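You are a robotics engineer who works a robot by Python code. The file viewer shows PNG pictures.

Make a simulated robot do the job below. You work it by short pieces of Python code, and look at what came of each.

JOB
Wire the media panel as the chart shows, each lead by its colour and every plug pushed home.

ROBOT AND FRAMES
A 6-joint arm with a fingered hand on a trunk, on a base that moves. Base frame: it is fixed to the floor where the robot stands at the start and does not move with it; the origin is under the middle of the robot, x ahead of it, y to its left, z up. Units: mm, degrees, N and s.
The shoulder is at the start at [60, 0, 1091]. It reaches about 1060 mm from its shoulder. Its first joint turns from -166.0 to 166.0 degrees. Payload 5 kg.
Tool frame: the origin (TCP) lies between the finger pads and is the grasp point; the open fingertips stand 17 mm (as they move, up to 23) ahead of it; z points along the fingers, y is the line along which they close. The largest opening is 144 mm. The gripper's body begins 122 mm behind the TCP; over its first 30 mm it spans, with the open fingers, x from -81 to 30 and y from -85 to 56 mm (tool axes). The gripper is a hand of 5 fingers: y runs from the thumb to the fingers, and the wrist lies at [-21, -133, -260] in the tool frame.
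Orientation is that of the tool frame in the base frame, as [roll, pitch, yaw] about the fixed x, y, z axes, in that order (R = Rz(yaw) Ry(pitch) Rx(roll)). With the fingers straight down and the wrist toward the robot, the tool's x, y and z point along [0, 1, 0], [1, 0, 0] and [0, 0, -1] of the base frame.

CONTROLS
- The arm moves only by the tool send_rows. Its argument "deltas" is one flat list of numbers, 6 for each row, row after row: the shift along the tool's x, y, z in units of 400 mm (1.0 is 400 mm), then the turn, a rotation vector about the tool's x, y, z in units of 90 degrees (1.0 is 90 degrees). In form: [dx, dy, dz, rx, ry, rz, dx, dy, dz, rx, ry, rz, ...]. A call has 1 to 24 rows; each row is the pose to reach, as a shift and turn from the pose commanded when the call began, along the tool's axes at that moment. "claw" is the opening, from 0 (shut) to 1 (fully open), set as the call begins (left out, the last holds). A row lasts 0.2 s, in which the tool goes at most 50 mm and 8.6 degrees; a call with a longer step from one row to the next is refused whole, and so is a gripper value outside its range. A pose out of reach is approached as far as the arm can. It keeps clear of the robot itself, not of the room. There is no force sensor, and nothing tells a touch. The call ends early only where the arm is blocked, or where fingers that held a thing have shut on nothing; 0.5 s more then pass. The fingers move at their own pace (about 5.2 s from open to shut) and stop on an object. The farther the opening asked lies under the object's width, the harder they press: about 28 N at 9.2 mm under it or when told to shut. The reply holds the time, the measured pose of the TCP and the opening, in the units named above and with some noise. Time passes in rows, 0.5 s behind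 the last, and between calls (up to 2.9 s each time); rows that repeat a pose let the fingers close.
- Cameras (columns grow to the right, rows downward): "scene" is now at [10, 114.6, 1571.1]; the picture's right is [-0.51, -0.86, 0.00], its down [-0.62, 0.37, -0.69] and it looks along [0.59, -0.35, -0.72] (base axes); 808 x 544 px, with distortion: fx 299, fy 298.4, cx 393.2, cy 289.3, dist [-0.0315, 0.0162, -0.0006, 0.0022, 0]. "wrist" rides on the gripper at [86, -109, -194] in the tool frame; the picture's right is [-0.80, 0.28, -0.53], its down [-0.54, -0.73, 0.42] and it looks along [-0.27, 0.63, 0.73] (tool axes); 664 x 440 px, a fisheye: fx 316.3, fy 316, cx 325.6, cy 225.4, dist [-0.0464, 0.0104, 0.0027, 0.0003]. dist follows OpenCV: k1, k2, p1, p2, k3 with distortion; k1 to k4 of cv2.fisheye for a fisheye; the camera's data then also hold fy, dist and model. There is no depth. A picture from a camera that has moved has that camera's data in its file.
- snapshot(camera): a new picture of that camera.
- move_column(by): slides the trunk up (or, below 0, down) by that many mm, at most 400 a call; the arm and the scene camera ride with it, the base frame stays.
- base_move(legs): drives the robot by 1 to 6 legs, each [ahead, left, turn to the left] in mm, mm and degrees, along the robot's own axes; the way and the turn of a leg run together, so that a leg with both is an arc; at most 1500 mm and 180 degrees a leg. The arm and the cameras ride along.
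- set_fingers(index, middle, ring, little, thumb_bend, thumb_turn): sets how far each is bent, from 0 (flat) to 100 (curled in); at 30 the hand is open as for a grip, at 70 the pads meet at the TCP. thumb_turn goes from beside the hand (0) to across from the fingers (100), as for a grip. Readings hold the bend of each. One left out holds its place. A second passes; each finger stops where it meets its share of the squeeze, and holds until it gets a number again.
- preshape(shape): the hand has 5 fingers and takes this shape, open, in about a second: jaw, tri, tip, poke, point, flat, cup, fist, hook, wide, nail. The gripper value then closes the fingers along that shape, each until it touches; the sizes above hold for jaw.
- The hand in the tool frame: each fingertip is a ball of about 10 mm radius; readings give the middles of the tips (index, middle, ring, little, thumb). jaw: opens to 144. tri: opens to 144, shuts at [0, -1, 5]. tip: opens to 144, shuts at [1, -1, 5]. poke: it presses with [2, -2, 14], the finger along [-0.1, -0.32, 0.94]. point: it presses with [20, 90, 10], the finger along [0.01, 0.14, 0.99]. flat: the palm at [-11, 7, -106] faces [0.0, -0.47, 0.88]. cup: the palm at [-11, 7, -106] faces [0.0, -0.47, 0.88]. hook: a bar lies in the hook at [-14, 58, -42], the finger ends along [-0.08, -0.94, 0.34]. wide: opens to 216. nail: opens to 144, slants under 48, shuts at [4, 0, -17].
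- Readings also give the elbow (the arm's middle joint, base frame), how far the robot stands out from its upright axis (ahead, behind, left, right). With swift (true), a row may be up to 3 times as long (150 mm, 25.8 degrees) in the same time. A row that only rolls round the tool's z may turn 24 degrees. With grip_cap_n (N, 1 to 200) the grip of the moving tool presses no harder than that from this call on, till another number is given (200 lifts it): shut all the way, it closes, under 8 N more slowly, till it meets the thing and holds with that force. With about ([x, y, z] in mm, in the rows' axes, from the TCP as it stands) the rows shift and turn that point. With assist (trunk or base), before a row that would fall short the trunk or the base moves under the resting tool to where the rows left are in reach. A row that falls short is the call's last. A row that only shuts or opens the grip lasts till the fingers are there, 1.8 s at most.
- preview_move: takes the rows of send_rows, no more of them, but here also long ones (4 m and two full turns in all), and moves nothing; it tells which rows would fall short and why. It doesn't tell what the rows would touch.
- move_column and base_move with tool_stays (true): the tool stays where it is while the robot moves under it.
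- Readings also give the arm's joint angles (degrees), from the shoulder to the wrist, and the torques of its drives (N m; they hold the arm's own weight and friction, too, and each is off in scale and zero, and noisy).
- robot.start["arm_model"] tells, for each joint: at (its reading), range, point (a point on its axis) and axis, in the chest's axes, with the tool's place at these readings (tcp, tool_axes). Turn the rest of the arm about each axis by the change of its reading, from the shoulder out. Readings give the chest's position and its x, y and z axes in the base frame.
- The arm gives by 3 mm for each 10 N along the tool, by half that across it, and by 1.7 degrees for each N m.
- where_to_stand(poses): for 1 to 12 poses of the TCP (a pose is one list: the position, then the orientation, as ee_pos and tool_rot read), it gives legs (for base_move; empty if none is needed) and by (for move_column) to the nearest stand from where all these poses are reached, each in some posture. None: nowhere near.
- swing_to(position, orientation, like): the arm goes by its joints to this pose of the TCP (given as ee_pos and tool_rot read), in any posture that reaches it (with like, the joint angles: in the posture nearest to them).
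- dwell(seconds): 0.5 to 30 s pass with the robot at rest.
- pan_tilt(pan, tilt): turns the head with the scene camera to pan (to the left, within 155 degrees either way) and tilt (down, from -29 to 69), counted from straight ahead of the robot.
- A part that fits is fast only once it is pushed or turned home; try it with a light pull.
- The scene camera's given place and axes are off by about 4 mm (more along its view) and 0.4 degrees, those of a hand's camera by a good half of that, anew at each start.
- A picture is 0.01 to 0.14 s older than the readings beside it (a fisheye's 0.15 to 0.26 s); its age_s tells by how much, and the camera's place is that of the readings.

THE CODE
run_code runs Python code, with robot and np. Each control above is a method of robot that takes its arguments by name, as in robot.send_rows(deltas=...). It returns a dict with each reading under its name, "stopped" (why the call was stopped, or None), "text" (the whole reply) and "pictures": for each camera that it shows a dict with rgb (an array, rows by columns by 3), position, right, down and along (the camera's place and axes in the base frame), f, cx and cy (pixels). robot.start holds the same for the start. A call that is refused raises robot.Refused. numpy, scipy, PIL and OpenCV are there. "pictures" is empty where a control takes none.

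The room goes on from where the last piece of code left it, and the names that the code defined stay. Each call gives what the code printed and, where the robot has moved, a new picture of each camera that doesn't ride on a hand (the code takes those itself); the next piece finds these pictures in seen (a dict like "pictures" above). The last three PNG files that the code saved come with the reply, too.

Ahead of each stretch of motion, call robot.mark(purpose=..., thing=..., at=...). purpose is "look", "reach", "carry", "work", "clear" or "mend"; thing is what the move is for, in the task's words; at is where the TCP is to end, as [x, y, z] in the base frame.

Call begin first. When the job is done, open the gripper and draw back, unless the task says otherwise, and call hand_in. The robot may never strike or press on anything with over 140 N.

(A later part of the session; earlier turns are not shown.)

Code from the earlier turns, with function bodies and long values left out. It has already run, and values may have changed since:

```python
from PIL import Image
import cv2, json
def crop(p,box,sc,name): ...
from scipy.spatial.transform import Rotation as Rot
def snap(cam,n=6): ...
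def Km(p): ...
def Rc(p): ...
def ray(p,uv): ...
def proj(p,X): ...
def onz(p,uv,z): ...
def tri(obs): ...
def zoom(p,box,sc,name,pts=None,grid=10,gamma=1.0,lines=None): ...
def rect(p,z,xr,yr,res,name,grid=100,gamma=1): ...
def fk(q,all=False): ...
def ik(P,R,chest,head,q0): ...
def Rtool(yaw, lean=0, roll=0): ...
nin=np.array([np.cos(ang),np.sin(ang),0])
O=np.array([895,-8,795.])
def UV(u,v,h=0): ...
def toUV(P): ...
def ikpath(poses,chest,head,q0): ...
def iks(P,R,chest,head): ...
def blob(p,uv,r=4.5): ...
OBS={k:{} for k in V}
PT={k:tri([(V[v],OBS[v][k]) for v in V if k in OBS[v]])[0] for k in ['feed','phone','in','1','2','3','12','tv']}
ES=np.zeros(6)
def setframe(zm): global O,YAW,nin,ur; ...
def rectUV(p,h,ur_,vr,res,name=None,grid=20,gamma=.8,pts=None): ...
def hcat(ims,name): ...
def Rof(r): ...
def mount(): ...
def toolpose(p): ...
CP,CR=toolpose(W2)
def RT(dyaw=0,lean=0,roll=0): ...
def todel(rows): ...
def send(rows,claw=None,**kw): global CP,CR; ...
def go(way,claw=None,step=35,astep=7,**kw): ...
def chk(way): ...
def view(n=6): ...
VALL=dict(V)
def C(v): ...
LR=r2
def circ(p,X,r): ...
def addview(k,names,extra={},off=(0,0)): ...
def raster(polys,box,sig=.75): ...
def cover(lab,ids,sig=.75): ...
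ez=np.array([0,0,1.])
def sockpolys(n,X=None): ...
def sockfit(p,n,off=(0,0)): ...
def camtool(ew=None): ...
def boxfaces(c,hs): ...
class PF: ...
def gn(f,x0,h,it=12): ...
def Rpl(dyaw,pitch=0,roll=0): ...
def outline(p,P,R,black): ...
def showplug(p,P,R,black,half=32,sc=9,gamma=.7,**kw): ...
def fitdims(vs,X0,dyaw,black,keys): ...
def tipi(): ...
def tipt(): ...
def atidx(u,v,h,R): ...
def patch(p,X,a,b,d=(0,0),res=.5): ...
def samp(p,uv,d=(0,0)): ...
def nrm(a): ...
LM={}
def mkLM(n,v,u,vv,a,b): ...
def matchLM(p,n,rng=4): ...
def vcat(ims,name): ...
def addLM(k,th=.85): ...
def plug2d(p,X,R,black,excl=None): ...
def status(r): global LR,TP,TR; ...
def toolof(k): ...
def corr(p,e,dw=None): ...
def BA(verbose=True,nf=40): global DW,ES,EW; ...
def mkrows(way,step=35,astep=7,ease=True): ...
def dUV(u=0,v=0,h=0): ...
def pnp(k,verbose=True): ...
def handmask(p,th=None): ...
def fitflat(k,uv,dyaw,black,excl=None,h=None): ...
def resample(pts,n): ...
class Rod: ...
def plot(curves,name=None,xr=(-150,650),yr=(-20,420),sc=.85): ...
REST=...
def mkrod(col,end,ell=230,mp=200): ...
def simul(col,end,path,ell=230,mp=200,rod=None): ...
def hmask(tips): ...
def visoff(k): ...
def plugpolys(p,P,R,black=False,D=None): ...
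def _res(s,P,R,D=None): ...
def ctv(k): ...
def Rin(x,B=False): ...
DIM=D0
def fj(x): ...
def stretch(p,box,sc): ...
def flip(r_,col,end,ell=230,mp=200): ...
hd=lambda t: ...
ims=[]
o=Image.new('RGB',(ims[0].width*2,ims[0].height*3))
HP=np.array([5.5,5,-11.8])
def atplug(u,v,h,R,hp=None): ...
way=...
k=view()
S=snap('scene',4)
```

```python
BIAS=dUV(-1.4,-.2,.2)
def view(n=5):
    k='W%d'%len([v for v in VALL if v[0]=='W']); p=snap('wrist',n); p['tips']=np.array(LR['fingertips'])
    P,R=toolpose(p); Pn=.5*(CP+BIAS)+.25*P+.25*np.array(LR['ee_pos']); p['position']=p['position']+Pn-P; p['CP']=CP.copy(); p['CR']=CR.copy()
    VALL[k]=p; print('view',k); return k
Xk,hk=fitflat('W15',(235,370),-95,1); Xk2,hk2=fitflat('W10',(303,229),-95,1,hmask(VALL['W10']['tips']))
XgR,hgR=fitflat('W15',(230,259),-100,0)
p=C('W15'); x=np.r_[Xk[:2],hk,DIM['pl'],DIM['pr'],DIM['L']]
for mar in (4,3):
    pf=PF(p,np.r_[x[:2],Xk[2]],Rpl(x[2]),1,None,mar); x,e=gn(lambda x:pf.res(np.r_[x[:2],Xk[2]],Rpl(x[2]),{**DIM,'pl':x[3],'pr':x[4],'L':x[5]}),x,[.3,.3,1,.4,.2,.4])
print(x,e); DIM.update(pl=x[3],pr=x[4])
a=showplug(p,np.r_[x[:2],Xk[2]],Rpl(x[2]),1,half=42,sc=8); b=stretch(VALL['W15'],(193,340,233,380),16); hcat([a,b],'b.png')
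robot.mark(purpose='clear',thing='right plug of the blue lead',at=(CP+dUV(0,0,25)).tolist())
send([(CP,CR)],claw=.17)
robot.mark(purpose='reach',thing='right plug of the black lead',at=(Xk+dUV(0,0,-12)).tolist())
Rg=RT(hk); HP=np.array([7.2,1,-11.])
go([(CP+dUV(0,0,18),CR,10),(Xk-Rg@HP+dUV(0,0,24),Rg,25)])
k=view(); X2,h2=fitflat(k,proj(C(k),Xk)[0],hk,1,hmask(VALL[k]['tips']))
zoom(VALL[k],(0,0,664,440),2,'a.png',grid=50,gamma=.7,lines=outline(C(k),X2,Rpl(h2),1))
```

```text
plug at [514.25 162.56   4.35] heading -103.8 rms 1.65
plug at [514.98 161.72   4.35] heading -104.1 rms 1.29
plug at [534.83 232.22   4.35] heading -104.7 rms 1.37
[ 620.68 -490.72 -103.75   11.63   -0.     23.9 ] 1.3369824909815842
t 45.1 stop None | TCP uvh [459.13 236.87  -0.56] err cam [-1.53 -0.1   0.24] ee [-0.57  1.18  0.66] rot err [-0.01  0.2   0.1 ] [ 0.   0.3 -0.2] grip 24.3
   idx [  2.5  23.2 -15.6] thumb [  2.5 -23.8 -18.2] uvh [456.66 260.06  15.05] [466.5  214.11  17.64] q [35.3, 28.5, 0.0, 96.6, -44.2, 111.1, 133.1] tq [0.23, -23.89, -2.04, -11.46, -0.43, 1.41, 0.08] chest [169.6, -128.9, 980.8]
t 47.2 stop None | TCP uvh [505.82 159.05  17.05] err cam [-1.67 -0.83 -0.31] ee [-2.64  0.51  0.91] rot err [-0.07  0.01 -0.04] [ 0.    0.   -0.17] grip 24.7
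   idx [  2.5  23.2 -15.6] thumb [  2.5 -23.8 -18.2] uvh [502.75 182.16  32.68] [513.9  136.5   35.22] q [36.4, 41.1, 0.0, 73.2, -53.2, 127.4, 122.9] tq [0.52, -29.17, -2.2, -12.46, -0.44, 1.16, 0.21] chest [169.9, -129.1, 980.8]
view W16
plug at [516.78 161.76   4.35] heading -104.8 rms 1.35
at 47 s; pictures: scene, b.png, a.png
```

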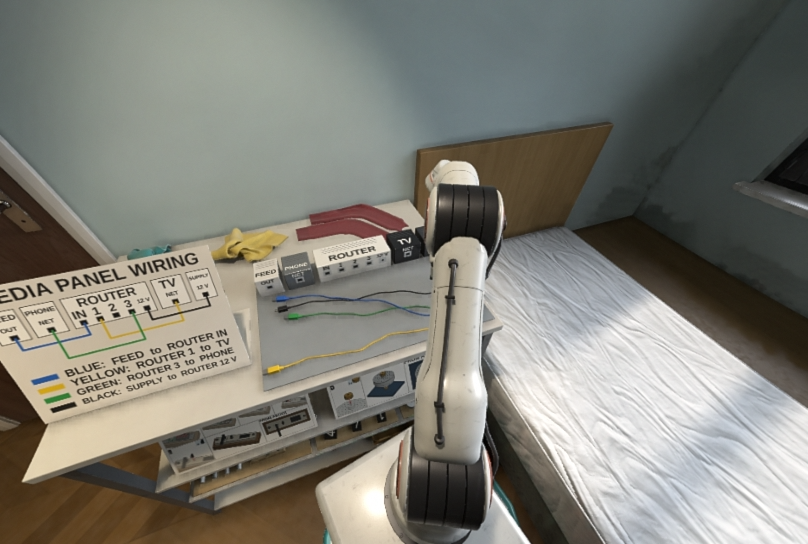

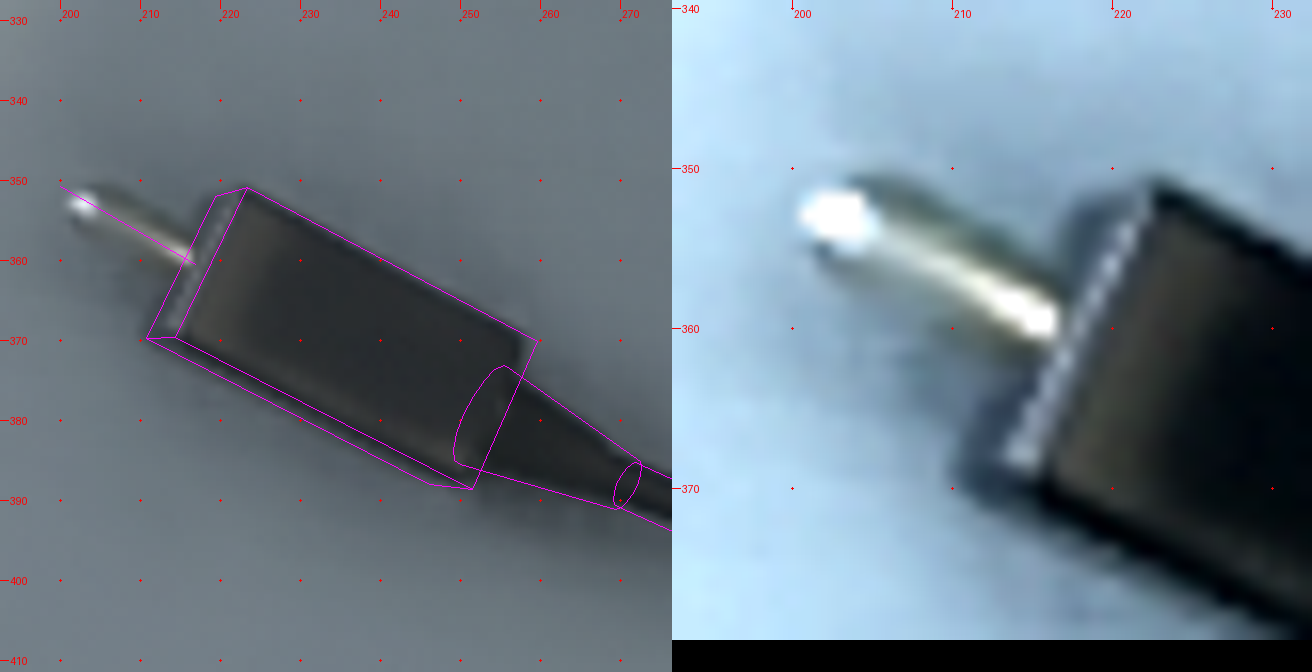

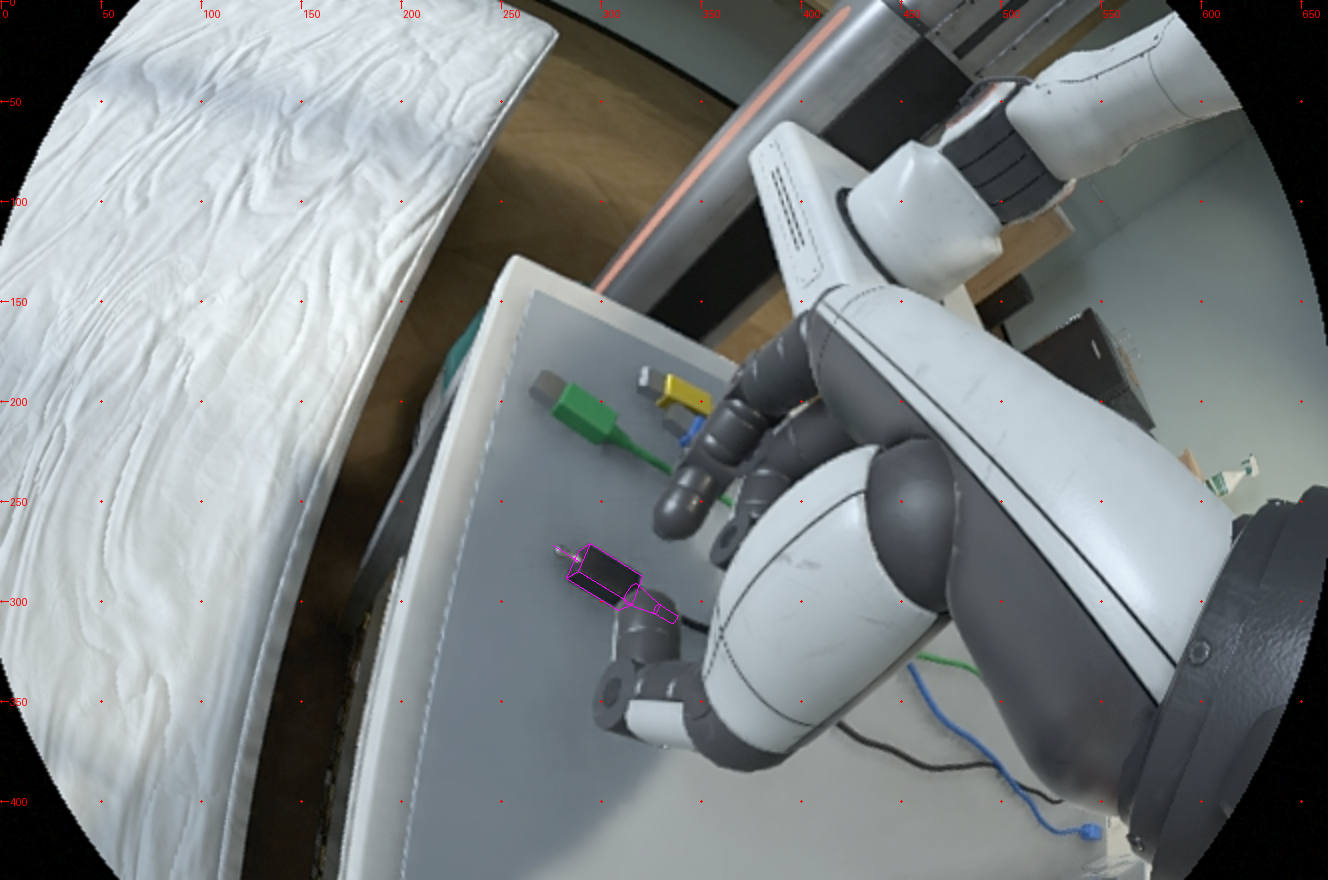

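```python
DIM.update(pl=11.3,pr=2.4)
_pp=plugpolys
def plugpolys(p,P,R,black=False,D=None):
    D=D or DIM
    if not black: return _pp(p,P,R,False,D)
    D={**D,'L':D.get('Lk',24.4)}; out=_pp(p,P,R,True,{**D,'pl':D['pl']-2}); t=np.linspace(0,6.283,12,endpoint=False)
    def cone(i,*xr):
        q=np.concatenate([np.c_[t*0+x,r*np.cos(t),r*np.sin(t)] for x,r in xr]); return (i,cv2.convexHull(proj(p,P+q@R.T).astype(np.float32)).reshape(-1,2).astype(float))
    e=D['L']/2+D['pl']; j=[i for i,q in out].index(7)
    return out[:j+1]+[cone(8,(D['L']/2+1,1),(e-2,1)),cone(9,(e-2,2.),(e,1.))]+out[j+1:]
def descend(X,h,B=False,hz=-8.3,back=3.):
    ft=np.array(LR['fingertips']); m=(ft[0]+ft[4])/2; Rg=RT(h+(180 if B else 0))
    tgt=X-Rg@np.array([m[0]+(-back if B else back),m[1]+1.,0])-(toolof(LASTK())[0]-CP)*[1,1,0]; tgt[2]=O[2]+hz
    go([(np.r_[tgt[:2],min(tgt[2]+15,CP[2]-1)],Rg,12),(tgt,Rg,7)])
LASTK=lambda:'W%d'%(len([v for v in VALL if v[0]=='W'])-1)
def inhand(k,black,B=False,x0=None,free=False,sy=.5):
    ft=VALL[k]['tips']; m=(ft[0]+ft[4])/2; p=ctv(k); ex=hmask(ft)
    x=np.array([m[0]+(-3 if B else 3),m[1]-.3,-11.5,0,0,0]) if x0 is None else np.array(x0,float)
    def pri(x): return np.repeat([(x[2]+11)/.5,x[4]/1,x[5]/1] if free else [(x[1]-m[1]+.3)/sy,x[3]/6,x[4]/10,x[5]/10],9)
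    pf=PF(p,x[:3],Rin(x[3:],B),black,ex,7)
    x=min([x+[a,b*(1 if free else 0),b*(0 if free else 1.5),0,0,0] for a in(-4,-2,0,2,4) for b in(-4,-2,0,2,4)],key=lambda x:np.abs(pf.res(x[:3],Rin(x[3:],B))).sum())
    for mar,hh in ((5,1.8),(3,1),(3,.8)):
        pf=PF(p,x[:3],Rin(x[3:],B),black,ex,mar); x,e=gn(lambda x:np.r_[pf.res(x[:3],Rin(x[3:],B)),pri(x)],x,np.array([.3,.3,.3,1,1,2])*hh,15)
    print('inhand',k,x,'mid',m,'rms %.2f'%e); return x
def shin(k,x,black,B=False,sc=5.3): return showplug(ctv(k),x[:3],Rin(x[3:],B),black,half=42,sc=sc,gamma=.55)
descend(X2,h2); k1=view(); x1=inhand(k1,1,free=True)
send([(CP,CR)],claw=0,grip_cap_n=10); k2=view(); x2=inhand(k2,1)
robot.mark(purpose='carry',thing='right plug of the black lead, to SUPPLY 12 V',at=(PT['sup']-18*nin-11*ez).tolist())
go([(CP+dUV(0,0,14),CR,8),(CP+dUV(2,-8,36),RT(h2+10),18)],claw=0,grip_cap_n=22); k3=view(); x3=inhand(k3,1)
hcat([shin(k1,x1,1),shin(k2,x2,1),shin(k3,x3,1)],'a.png')
```

```text
t 48.4 stop None | TCP uvh [511.26 159.4   -7.43] err cam [-2.15 -0.46  0.87] ee [-1.92 -1.46 -0.24] rot err [-0.13  0.2   0.25] [-0.3   0.1   0.17] grip 24.7
   idx [  2.5  23.2 -15.6] thumb [  2.5 -23.8 -18.2] uvh [507.59 182.4    8.23] [519.82 137.01  10.72] q [37.1, 43.7, 0.0, 72.7, -51.0, 124.5, 125.6] tq [0.04, -30.35, -1.73, -12.2, -0.41, 1.23, 0.1] chest [169.9, -129.1, 980.8]
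view W17
inhand W17 [  5.66   1.45 -11.79   2.13   2.64  -0.85] mid [  2.5  -0.3 -16.9] rms 1.32
t 49.9 stop None | TCP uvh [511.19 159.37  -7.2 ] err cam [-2.23 -0.49  1.1 ] ee [-1.93 -1.56 -0.04] rot err [-0.08  0.19  0.25] [-0.2   0.1   0.17] grip 9.7
   idx [  5.4  12.9 -16.7] thumb [  3.6 -16.7 -19.2] uvh [513.   173.19   9.54] [518.95 144.14  11.99] q [37.1, 43.6, 0.0, 72.7, -51.0, 124.5, 125.6] tq [0.04, -29.76, -2.47, -12.2, -0.51, 1.33, 0.07] chest [169.9, -129.1, 980.8]
view W18
inhand W18 [  6.26  -2.62 -12.33   5.3   12.26   2.5 ] mid [  4.5   -1.9  -17.95] rms 1.46
t 51.5 stop None | TCP uvh [514.16 150.52  27.7 ] err cam [-1.25 -1.34 -0.  ] ee [-1.46 -0.2  -1.24] rot err [-0.19  0.19  0.02] [-0.3   0.2  -0.23] grip 6.4
   idx [  3.6  13.1 -15. ] thumb [  3.5 -15.9 -17.9] uvh [516.6  163.83  42.75] [518.94 134.91  45.56] q [35.0, 41.2, 0.0, 71.7, -58.1, 127.9, 115.4] tq [0.13, -29.1, -1.89, -13.0, -0.91, 1.06, 0.07] chest [170.0, -129.0, 980.8]
view W19
inhand W19 [  6.89  -3.97 -14.49   3.22   4.36  -0.87] mid [  3.55  -1.4  -16.45] rms 1.62
at 52 s; pictures: scene, a.png
```

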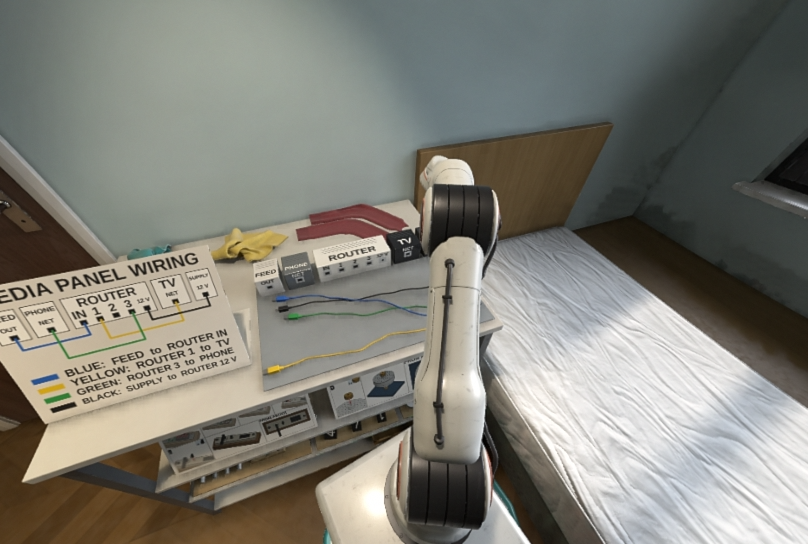

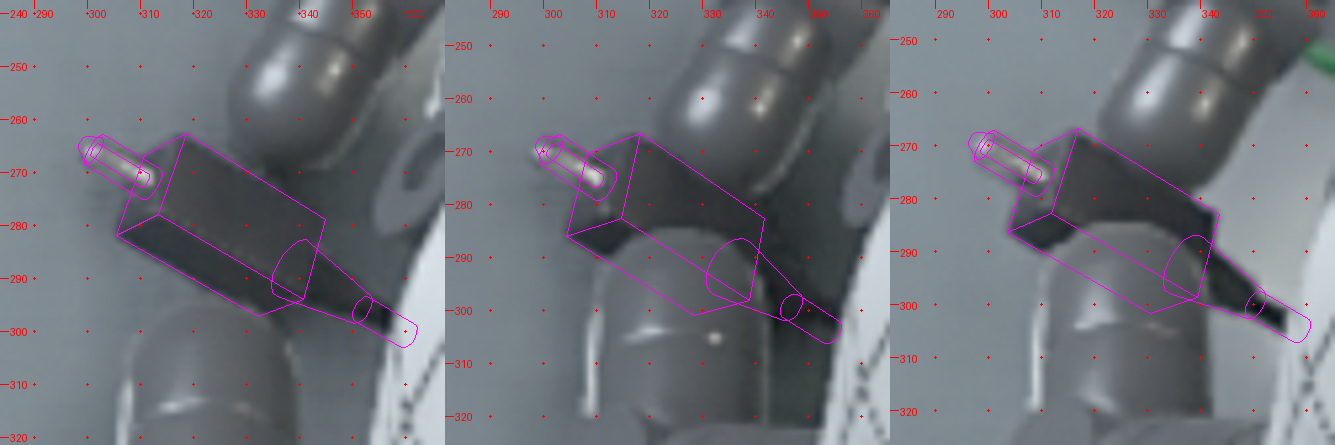

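```python
addLM('W8'); 
for n in ('tv','sup'): OBS['W8'][n]=sockfit(C('W8'),n)
BA()
def inhand(k,black,B=False,x0=None,free=False,sy=.4,syaw=2.5,quiet=False):
    ft=VALL[k]['tips']; m=(ft[0]+ft[4])/2; p=ctv(k); ex=hmask(ft); d=ft[0]-ft[4]; y0=np.degrees(np.arctan2(d[0],d[1]))*.3
    x=np.array([m[0]+(-3 if B else 3),m[1]-.3,-11.5,0,0,0]) if x0 is None else np.array(x0,float)
    def pri(x): return np.repeat([(x[2]+11)/.5,x[4]/1,x[5]/1] if free else [(x[1]-m[1]+.3)/sy,(x[3]-y0)/syaw,x[4]/10,x[5]/8],40)
    pf=PF(p,x[:3],Rin(x[3:],B),black,ex,7)
    x=min([x+[a,b*(1 if free else 0),b*(0 if free else 1.5),0,0,0] for a in(-4,-2,0,2,4) for b in(-4,-2,0,2,4)],key=lambda x:np.abs(pf.res(x[:3],Rin(x[3:],B))).sum())
    for mar,hh in ((5,1.8),(3,1),(3,.8)):
        pf=PF(p,x[:3],Rin(x[3:],B),black,ex,mar); x,e=gn(lambda x:np.r_[pf.res(x[:3],Rin(x[3:],B)),pri(x)],x,np.array([.3,.3,.3,1,1,2])*hh,15)
    if not quiet: print('inhand',k,x,'mid',m,'rms %.2f'%e,'tip',x[:3]+Rin(x[3:],B)@[23.5 if black else 25.9,0,0])
    return x
x3=inhand('W19',1)
HP=x3[:3]; us=toUV(PT['sup'])[0]
way=[(atplug(us,100,42,RT(-42)),RT(-42)),(atplug(us,48,33,RT(0)),RT(0))]
chk(way); go(way)
k=view(); addLM(k); pnp(k); x=inhand(k,1); S=snap('scene',4)
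rectUV(corr(S,ES),3,(-100,600),(-60,330),.5,'b.png',grid=50)
hcat([zoom(VALL[k],(60,100,460,440),2,None,grid=50,gamma=.7,pts=proj(C(k),PT['sup'])),shin(k,x,1,sc=7)],'a.png')
```

```text
Ltv [-1.62  0.13] 1.0; Lsup [-1.69  0.63] 0.97; Ltv1 [-1.13  0.13] 0.99; Ltv2 [-1.06  0.18] 0.99; Lsu1 [-1.18  0.43] 0.98; Lsu2 [-1.38  0.75] 0.97; Lr4 [-1.06 -0.32] 0.99; Lr5 [-1.19 -1.19] 0.99; 
W6 rms 0.04 max Lsup 0.09 [ 0.54 -0.12  0.4  -0.08 -0.09  0.08]
W7 rms 0.09 max Lsu1 0.16 [ 0.58 -1.09 -1.76  0.13  0.03 -0.02]
W9 rms 0.09 max Lsu1 0.22 [-0.61  0.68 -0.45  0.13  0.08  0.12]
W8 rms 0.08 max Ltv1 0.14 [-0.88 -0.04  0.78 -0.08  0.07 -0.  ]
EW [ 0.03  1.42 -0.32  0.08 -0.03  0.16 -0.46  0.05  0.59  0.    0.11] [0.76 0.78 1.63 0.14 0.14 0.14 0.26 0.08 0.85 0.76 0.12] cost 58.94049030968684
feed [871.72 -12.55 840.89] [1.6  1.56 1.54]
in [ 842.07 -178.7   840.88] [1.16 1.08 1.53]
12 [ 811.18 -351.87  840.88] [0.81 0.74 1.53]
sup [ 779.83 -528.17  840.9 ] [0.73 0.77 1.53]
pitch 43.9766297355739 top 64.28059472215557 bR [499.56  31.31   4.51]
inhand W19 [  5.55  -2.05 -11.64   2.62   3.45  -0.61] mid [  3.55  -1.4  -16.45] rms 1.59 tip [ 28.99  -3.13 -13.06]
rows 16 end q [ 27.  27.   0.  96. -62.  64.  82.] max joint step 5.7 max err 0.0 min q6 64.0
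t 55.3 stop None | TCP uvh [524.    52.52  21.94] err cam [-1.8  -1.04  0.59] ee [-2.79 -0.88  0.16] rot err [ 0.18 -0.06 -0.13] [ 0.2  -0.   -0.21] grip 6.4
   idx [  3.6  13.1 -15. ] thumb [  4.8 -15.7 -18.4] uvh [537.13  48.87  36.9 ] [508.34  47.73  40.39] q [27.2, 26.7, 0.0, 95.8, -62.0, 63.9, 81.3] tq [-0.39, -26.51, -1.82, -14.43, -1.88, -0.39, 0.09] chest [169.9, -128.9, 980.8]
view W20
Ltv [0.13 1.32] 0.92; Lsup [-1.12  0.63] 0.94; Lsu1 [-1.    0.81] 0.96; 
pnp W20 3 rms 0.13 TCP [524.14  53.29  21.93] vis-cmd [-1.65 -0.27  0.57] rot [ 0.07 -0.1   0.2 ]
inhand W20 [  5.26  -1.55 -10.14   0.24  -1.57  -1.58] mid [  4.2  -1.3 -16.7] rms 3.09 tip [28.75 -1.65 -9.5 ]
at 55 s; pictures: scene, b.png, a.png
```

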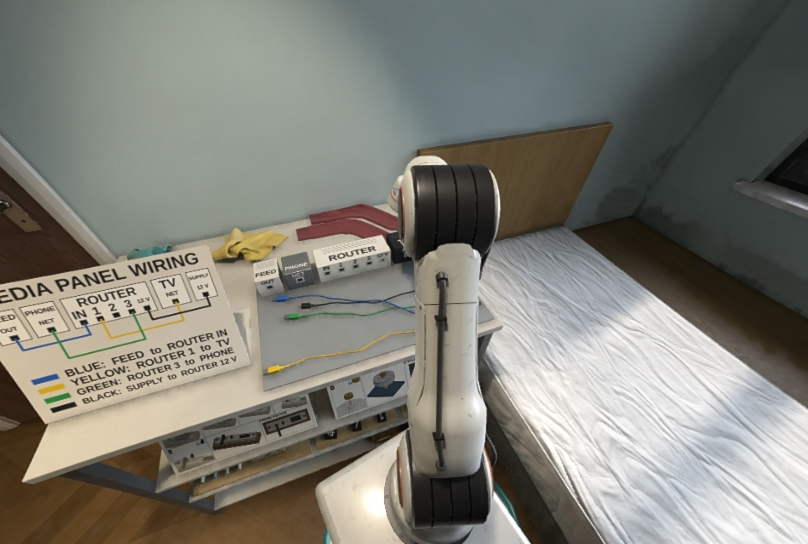

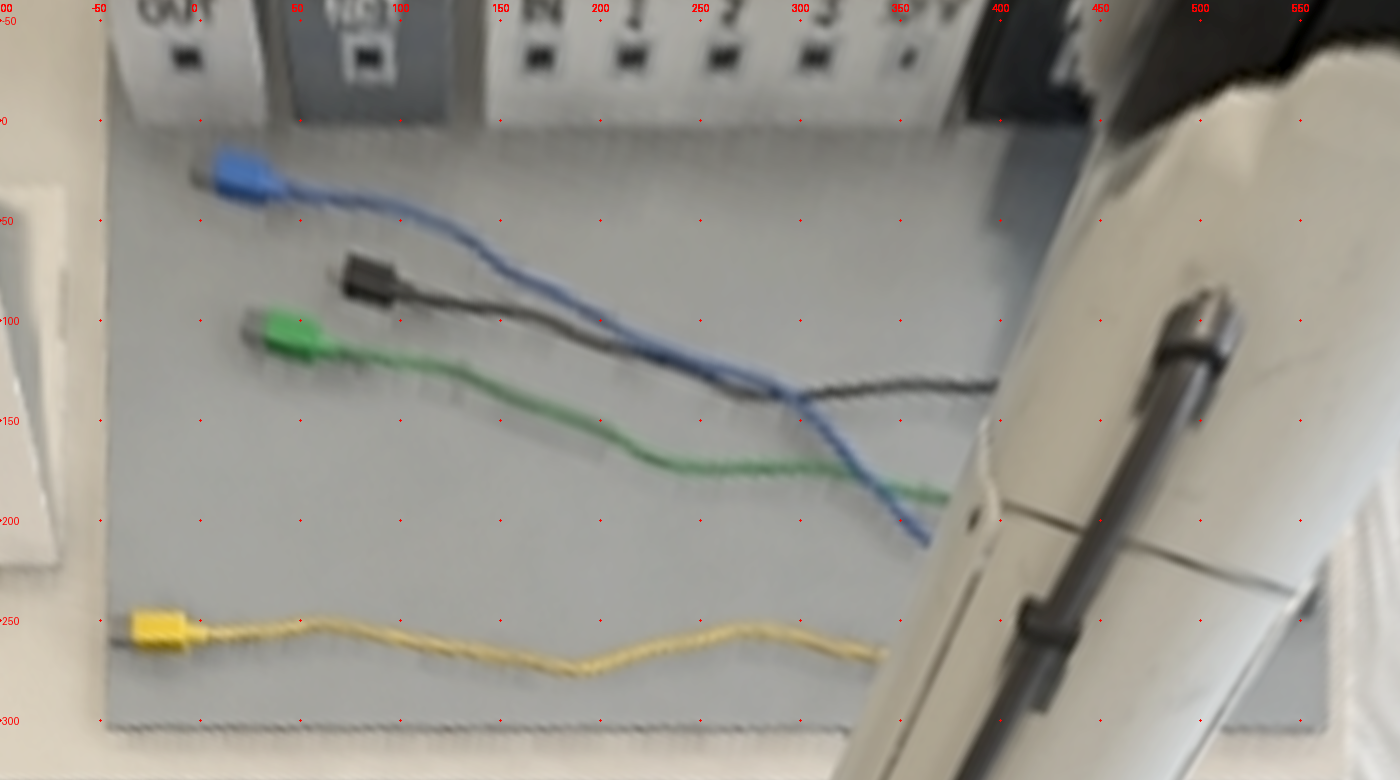

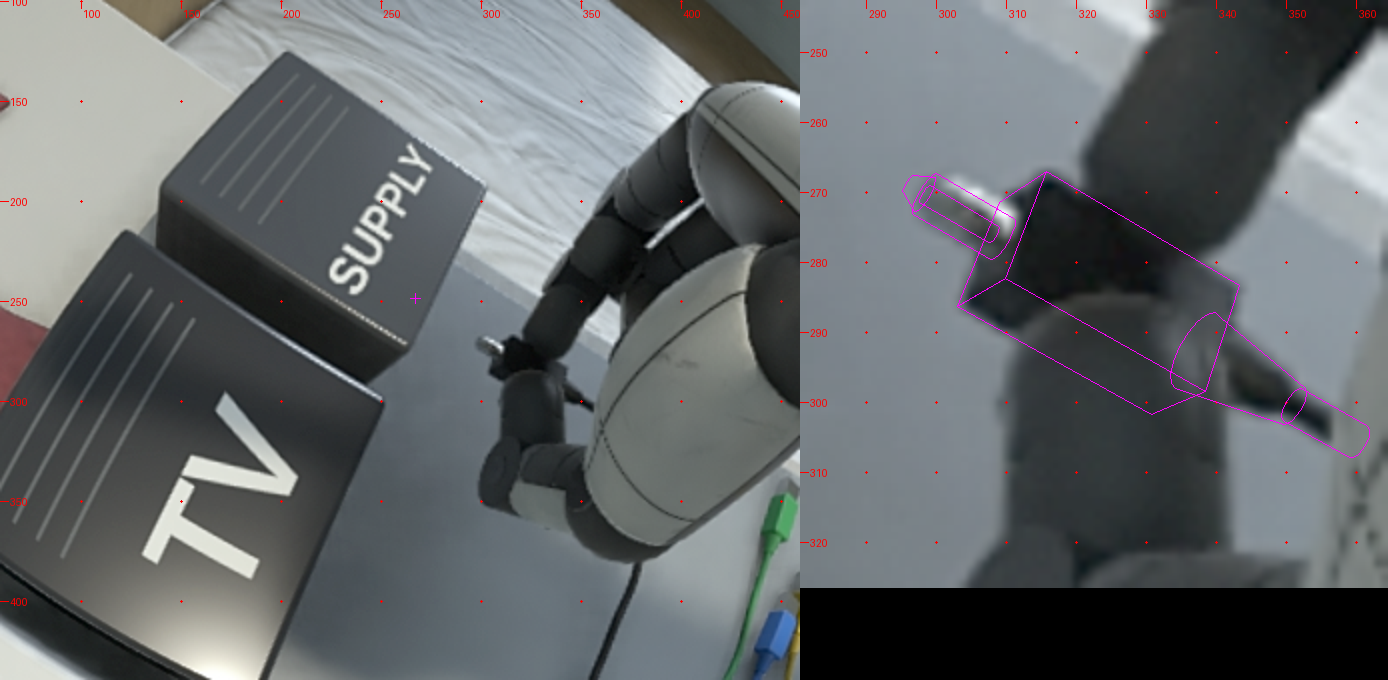

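```python
def hp_(a): a=a-cv2.GaussianBlur(a,(0,0),7); a=a-a.mean(); return a/np.sqrt((a*a).sum()+1e-9)
def nrm(a): return hp_(cv2.GaussianBlur(a,(0,0),1.5))
for n in LM: LM[n]=(LM[n][0],LM[n][1],hp_(LM[n][2]))
addLM('W20',.85); pnp('W20')
def inhand(k,black,B=False,x0=None,free=False,sy=.4,syaw=2.5,spit=1.2,quiet=False,ex2=None):
    ft=VALL[k]['tips']; m=(ft[0]+ft[4])/2; p=ctv(k); ex=hmask(ft)|boxmask(k)
    if ex2 is not None: ex=ex|ex2
    x=np.array([m[0]+(-3 if B else 3),m[1]-.3,-11.5,0,0,0]) if x0 is None else np.array(x0,float)
    def pri(x): return np.repeat([(x[2]+11)/.5,x[4]/1,x[5]/1] if free else [(x[1]-m[1]+.3)/sy,x[3]/syaw,x[4]/spit,x[5]/5],40)
    pf=PF(p,x[:3],Rin(x[3:],B),black,ex,7)
    if x0 is None: x=min([x+[a,b*(1 if free else 0),b*(0 if free else 1.5),0,0,0] for a in(-4,-2,0,2,4) for b in(-4,-2,0,2,4)],key=lambda x:np.abs(pf.res(x[:3],Rin(x[3:],B))).sum())
    for mar,hh in ((5,1.8),(3,1),(3,.8)):
        pf=PF(p,x[:3],Rin(x[3:],B),black,ex,mar); x,e=gn(lambda x:np.r_[pf.res(x[:3],Rin(x[3:],B)),pri(x)],x,np.array([.3,.3,.3,1,1,2])*hh,15)
    if not quiet: print('inhand',k,x,'mid',m,'rms %.2f'%e,'tip',x[:3]+Rin(x[3:],B)@[23.5 if black else 25.9,0,0])
    return x
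def boxmask(k):
    p=C(k); m=np.zeros((440,664),np.uint8); u=toUV(toolof(k)[0])
    if u[1]<60:
        h=64 if toUV(p['position'])[1]<0 else 38
        pts=[UV(a,1.2,h) for a in np.linspace(u[0]-70,u[0]+70,15)]+[UV(a,-30,h) for a in np.linspace(u[0]+70,u[0]-70,15)]
        cv2.fillPoly(m,[np.round(proj(p,pts)).astype(np.int32)],1)
    return m>0
def where(k,x,sock,black,B=False):
    P,R=toolof(k); Rp=R@Rin(x[3:],B); c=P+R@x[:3]; t=c+Rp@[23.5 if black else 25.9,0,0]; s=toUV(PT[sock]); e=Rot.from_matrix(Rpl(0).T@Rp).as_euler('ZYX',degrees=True)*[1,-1,1]
    print('  rel socket: tip',toUV(t)-s,'centre',toUV(c)-s,'yaw,pitch,roll',e); return t,Rp
def aim(k,x,sock,black,vt,B=False,du=0,dh=0,rot=True):
    # commanded pose that puts the plug tip at distance vt before the socket
    P,R=toolof(k); tip=x[:3]+Rin(x[3:],B)@[23.5 if black else 25.9,0,0]
    Rd=Rpl(0)@Rin(x[3:],B).T if rot else R; Pd=PT[sock]+dUV(du,vt,dh)-Rd@tip
    return Pd-(P-VALL[k]['CP']),VALL[k]['CR']@R.T@Rd
x=inhand('W20',1); where('W20',x,'sup',1)
xs=np.array([5.3,-1.8,-10.8,1,0,0.])
Pa,Ra=aim('W20',xs,'sup',1,4)
go([(Pa,Ra,8)])
k=view(); addLM(k); pnp(k); x=inhand(k,1,x0=xs); where(k,x,'sup',1); where(k,xs,'sup',1)
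hcat([zoom(VALL[k],(60,100,460,440),2,None,grid=50,gamma=.7,pts=proj(C(k),PT['sup'])),shin(k,xs,1,sc=7)],'a.png')
```

```text
Ltv [ 0.25 -0.06] 0.98; Lsup [-0.25  0.  ] 0.92; Ltv1 [0.12 0.32] 0.98; Ltv2 [ 0.25 -0.25] 0.96; Lsu1 [-0.13  0.07] 0.99; Lsu2 [-0.44  0.32] 0.98; 
pnp W20 6 rms 0.14 TCP [524.06  53.33  22.06] vis-cmd [-1.74 -0.22  0.7 ] rot [-0.09 -0.04  0.3 ]
inhand W20 [  5.39  -1.71 -10.41   0.5   -0.92  -1.22] mid [  4.2  -1.3 -16.7] rms 3.12 tip [ 28.88  -1.91 -10.03]
  rel socket: tip [-1.47 24.43  0.06] centre [-1.39 47.93  0.45] yaw,pitch,roll [ 0.2  -0.95 -1.31]
t 56.7 stop None | TCP uvh [525.01  32.77  20.46] err cam [-2.19 -0.29 -0.06] ee [-1.87 -1.01  0.31] rot err [-0.11 -0.07 -0.13] [-0.2   0.07 -0.31] grip 6.4
   idx [  3.6  13.1 -15. ] thumb [  4.8 -15.7 -18.4] uvh [538.14  29.29  35.46] [509.35  27.8   38.85] q [26.6, 29.8, 0.0, 91.2, -62.1, 66.1, 80.5] tq [0.2, -27.94, -1.51, -14.8, -2.16, -0.47, 0.1] chest [169.9, -128.9, 980.8]
view W21
Ltv [-1.06 -1.62] 0.97; Lsup [-0.38 -0.94] 0.93; Ltv2 [ 0.06 -1.81] 0.96; Lsu1 [-0.06 -1.32] 0.99; Lsu2 [-0.38 -0.62] 0.97; 
pnp W21 5 rms 0.18 TCP [524.97  33.07  21.11] vis-cmd [-2.22  0.02  0.59] rot [-0.13 -0.12 -0.26]
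inhand W21 [  5.38  -1.37 -10.11   0.36  -0.48  -2.78] mid [  4.2  -1.3 -16.7] rms 2.78 tip [28.88 -1.52 -9.91]
  rel socket: tip [-0.08  4.17 -1.04] centre [-0.11 27.67 -0.81] yaw,pitch,roll [-0.09 -0.57 -2.82]
  rel socket: tip [-0.77  4.24 -0.15] centre [-0.54 27.74 -0.12] yaw,pitch,roll [ 0.56 -0.09 -0.04]
at 57 s; pictures: scene, a.png
```

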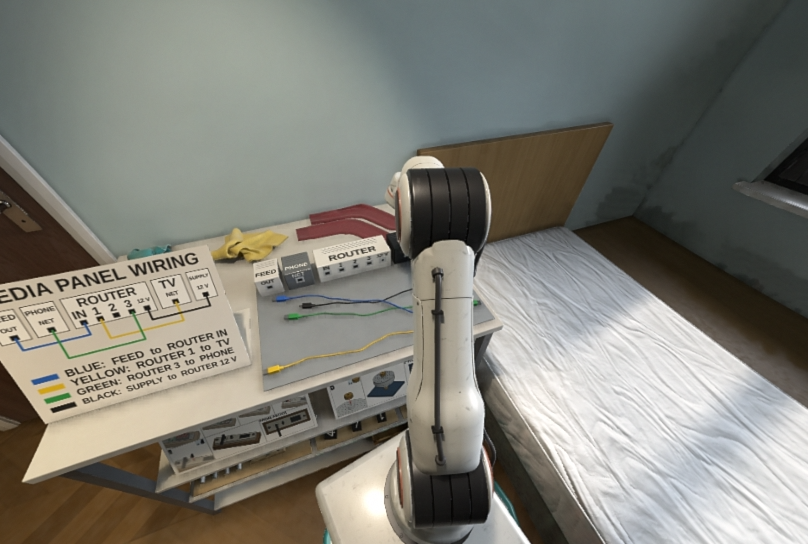

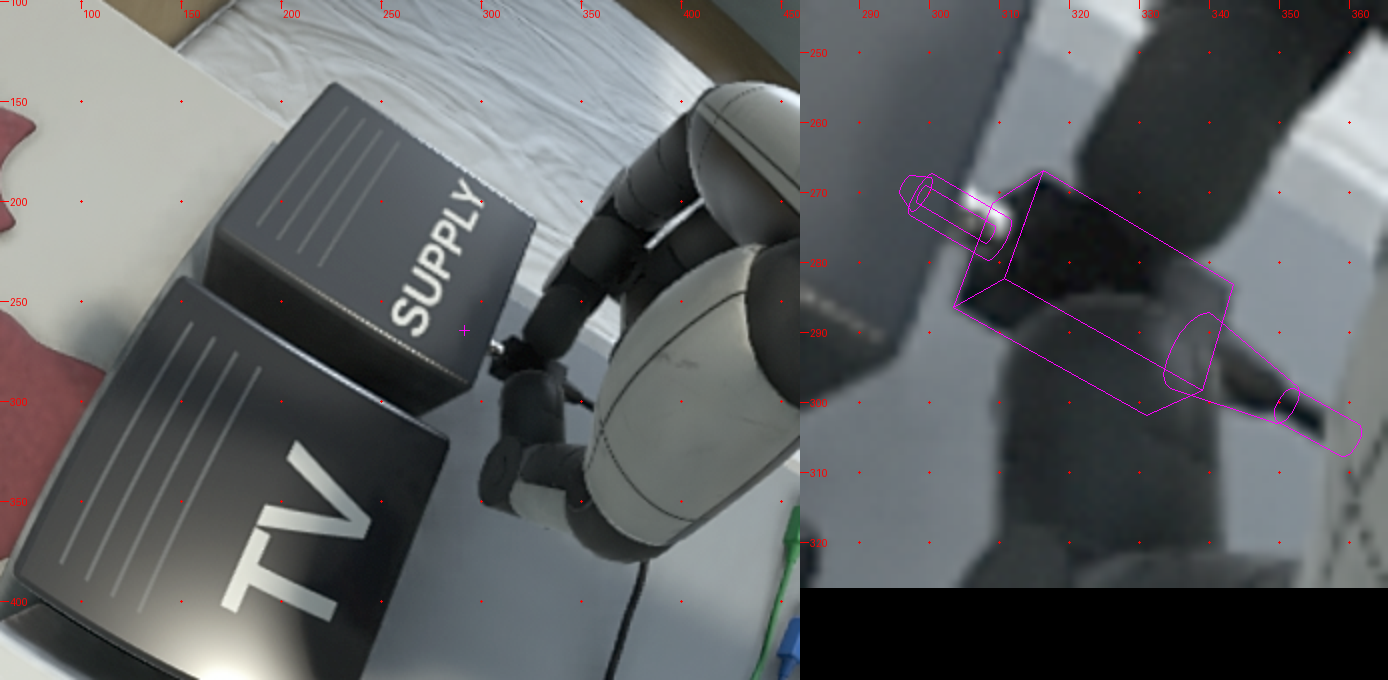

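```python
robot.mark(purpose='work',thing='right plug of the black lead, into SUPPLY 12 V',at=(CP+16*nin).tolist())
go([(CP+dUV(.4,-2,.6),CR,3),(CP+dUV(.4,-10,.6),CR,2.5)])
def look(sock,black,xs,B=False,fit=False):
    k=view(); p=C(k); OBS.setdefault(k,{})
    for n in LM:
        d,s=matchLM(p,n)
        if s>.85: OBS[k][n]=proj(p,PT[n])[0]+d
    pnp(k); where(k,xs,sock,black,B)
    if fit:
        xs=inhand(k,black,B,x0=xs); where(k,xs,sock,black,B)
    hcat([zoom(VALL[k],(60,100,460,440),2,None,grid=50,gamma=.7,pts=proj(C(k),PT[sock])),shin(k,xs,black,B,sc=7)],'a.png'); return k,xs
k,_=look('sup',1,xs)
```

```text
t 58.1 stop None | TCP uvh [525.83  23.41  20.8 ] err cam [-1.76  0.36 -0.31] ee [-2.18 -0.17  0.91] rot err [-0.11 -0.02 -0.08] [-0.2   0.07 -0.21] grip 6.3
   idx [  3.6  13.1 -15. ] thumb [  3.3 -15.3 -17.9] uvh [538.97  19.96  35.81] [510.57  19.95  38.7 ] q [26.4, 31.0, 0.0, 89.2, -62.0, 66.9, 79.8] tq [-0.94, -29.04, -2.0, -16.22, -1.97, -0.95, 0.17] chest [169.7, -128.9, 980.8]
view W22
pnp W22 4 rms 0.15 TCP [525.41  24.47  22.38] vis-cmd [-2.18  1.41  1.27] rot [-0.22 -0.09 -0.09]
  rel socket: tip [-0.26 -4.36  1.13] centre [-0.1  19.14  1.16] yaw,pitch,roll [ 0.39 -0.06 -0.13]
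at 58 s; pictures: scene, a.png
```

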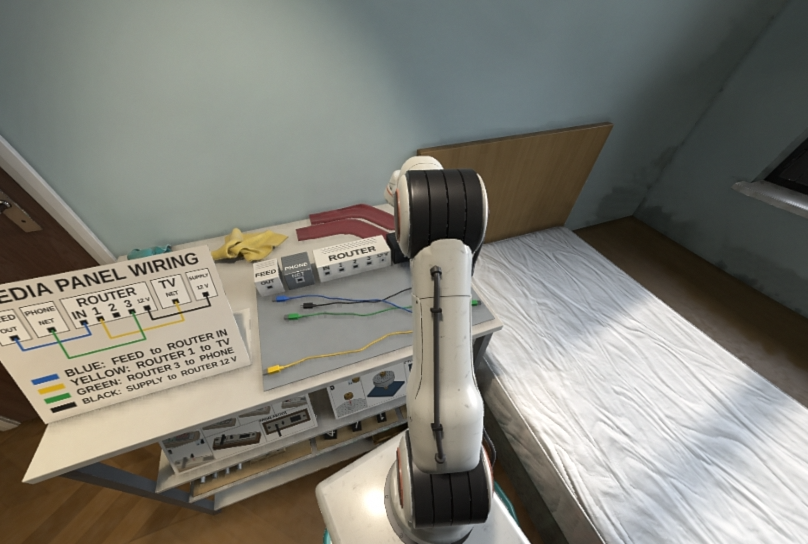

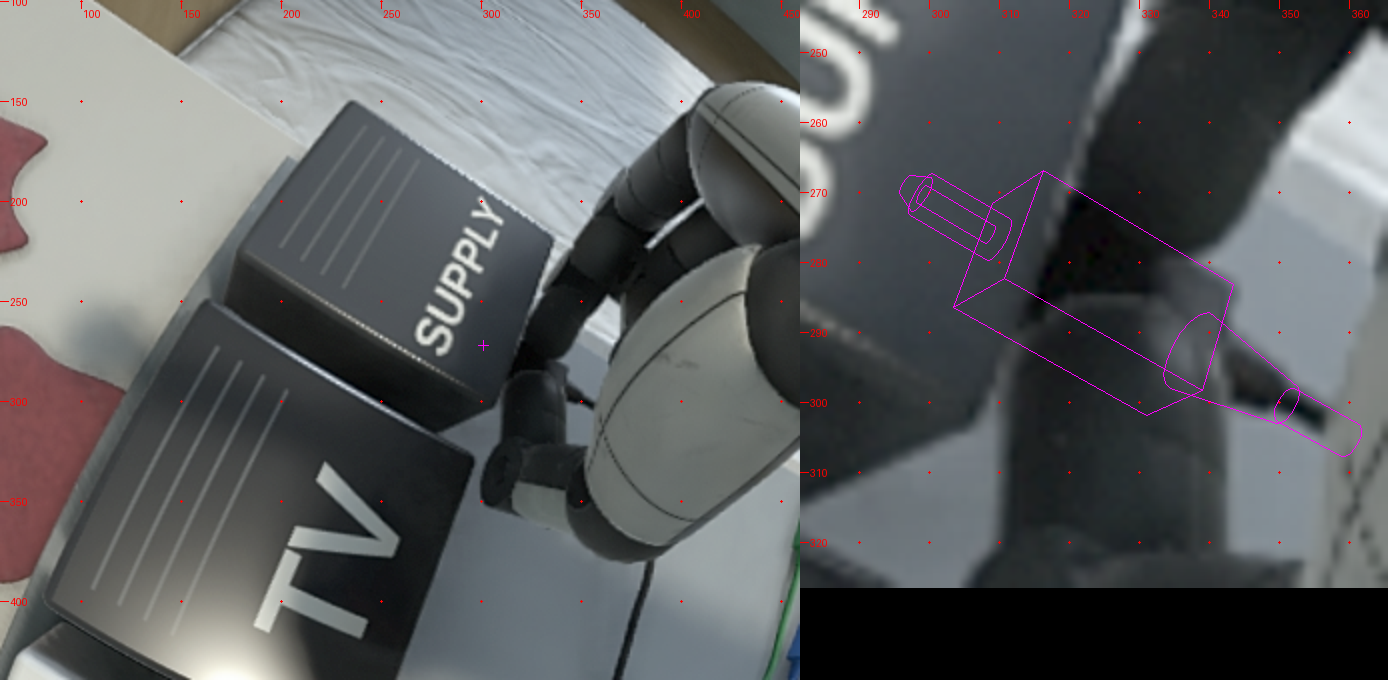

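```python
go([(CP+dUV(0,-10,-.5),CR,2.5)])
k,_=look('sup',1,xs)
```

```text
t 59.7 stop None | TCP uvh [526.11  15.75  20.02] err cam [-1.48  2.7  -0.6 ] ee [-1.62  2.12  1.71] rot err [-0.08  0.06  0.04] [ 0.    0.17 -0.11] grip 6.3
   idx [  3.6  13.1 -15. ] thumb [  0.7 -16.  -18.4] uvh [539.26  12.35  35.02] [510.13  14.87  38.42] q [26.2, 32.3, 0.0, 87.2, -61.9, 67.6, 79.3] tq [-3.3, -28.46, -2.18, -18.21, -1.63, -2.13, 0.33] chest [169.4, -128.8, 980.8]
view W23
pnp W23 4 rms 0.10 TCP [525.57  17.1   22.31] vis-cmd [-2.02  4.04  1.7 ] rot [-0.18 -0.06  0.07]
  rel socket: tip [ -0.01 -11.73   1.08] centre [ 0.09 11.77  1.09] yaw,pitch,roll [ 0.22 -0.02 -0.09]
at 60 s; pictures: scene, a.png
```

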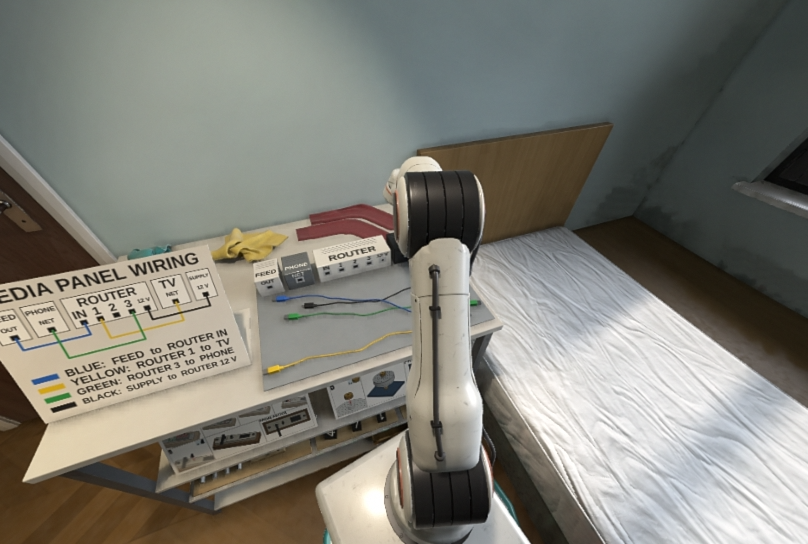

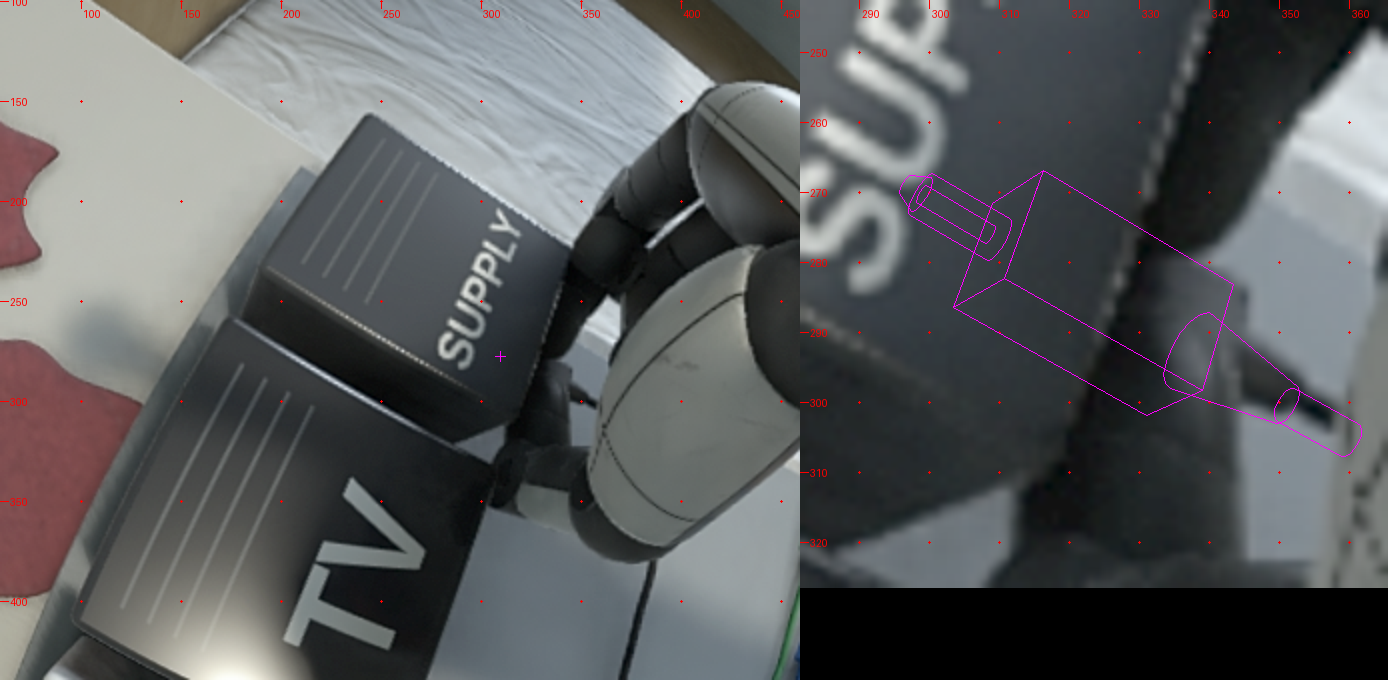

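```python
go([(CP+dUV(0,-3,0),CR,1.5)])
k,_=look('sup',1,xs)
hcat([stretch(VALL[k_],(322,268,362,312),11) for k_ in ('W22','W23',k)],'b.png')
```

```text
t 60.5 stop None | TCP uvh [524.74  12.93  22.09] err cam [-2.86  2.88  1.47] ee [-1.73  2.8  -0.49] rot err [-0.11  0.12  0.2 ] [-0.1   0.17  0.09] grip 6.3
   idx [  3.6  13.1 -15. ] thumb [  0.7 -16.  -18.4] uvh [537.89   9.58  37.1 ] [508.75  12.03  40.49] q [26.1, 32.7, 0.0, 86.8, -61.9, 67.9, 79.2] tq [-4.76, -29.58, -1.78, -19.65, -1.82, -3.85, 0.59] chest [170.2, -129.3, 980.8]
view W24
pnp W24 0 rms 0.00 TCP [525.75  11.37  20.96] vis-cmd [-1.85  1.32  0.34] rot [-0.11  0.12  0.2 ]
  rel socket: tip [  0.24 -17.43  -0.18] centre [ 0.28  6.07 -0.24] yaw,pitch,roll [ 0.1   0.15 -0.02]
at 61 s; pictures: scene, a.png, b.png
```

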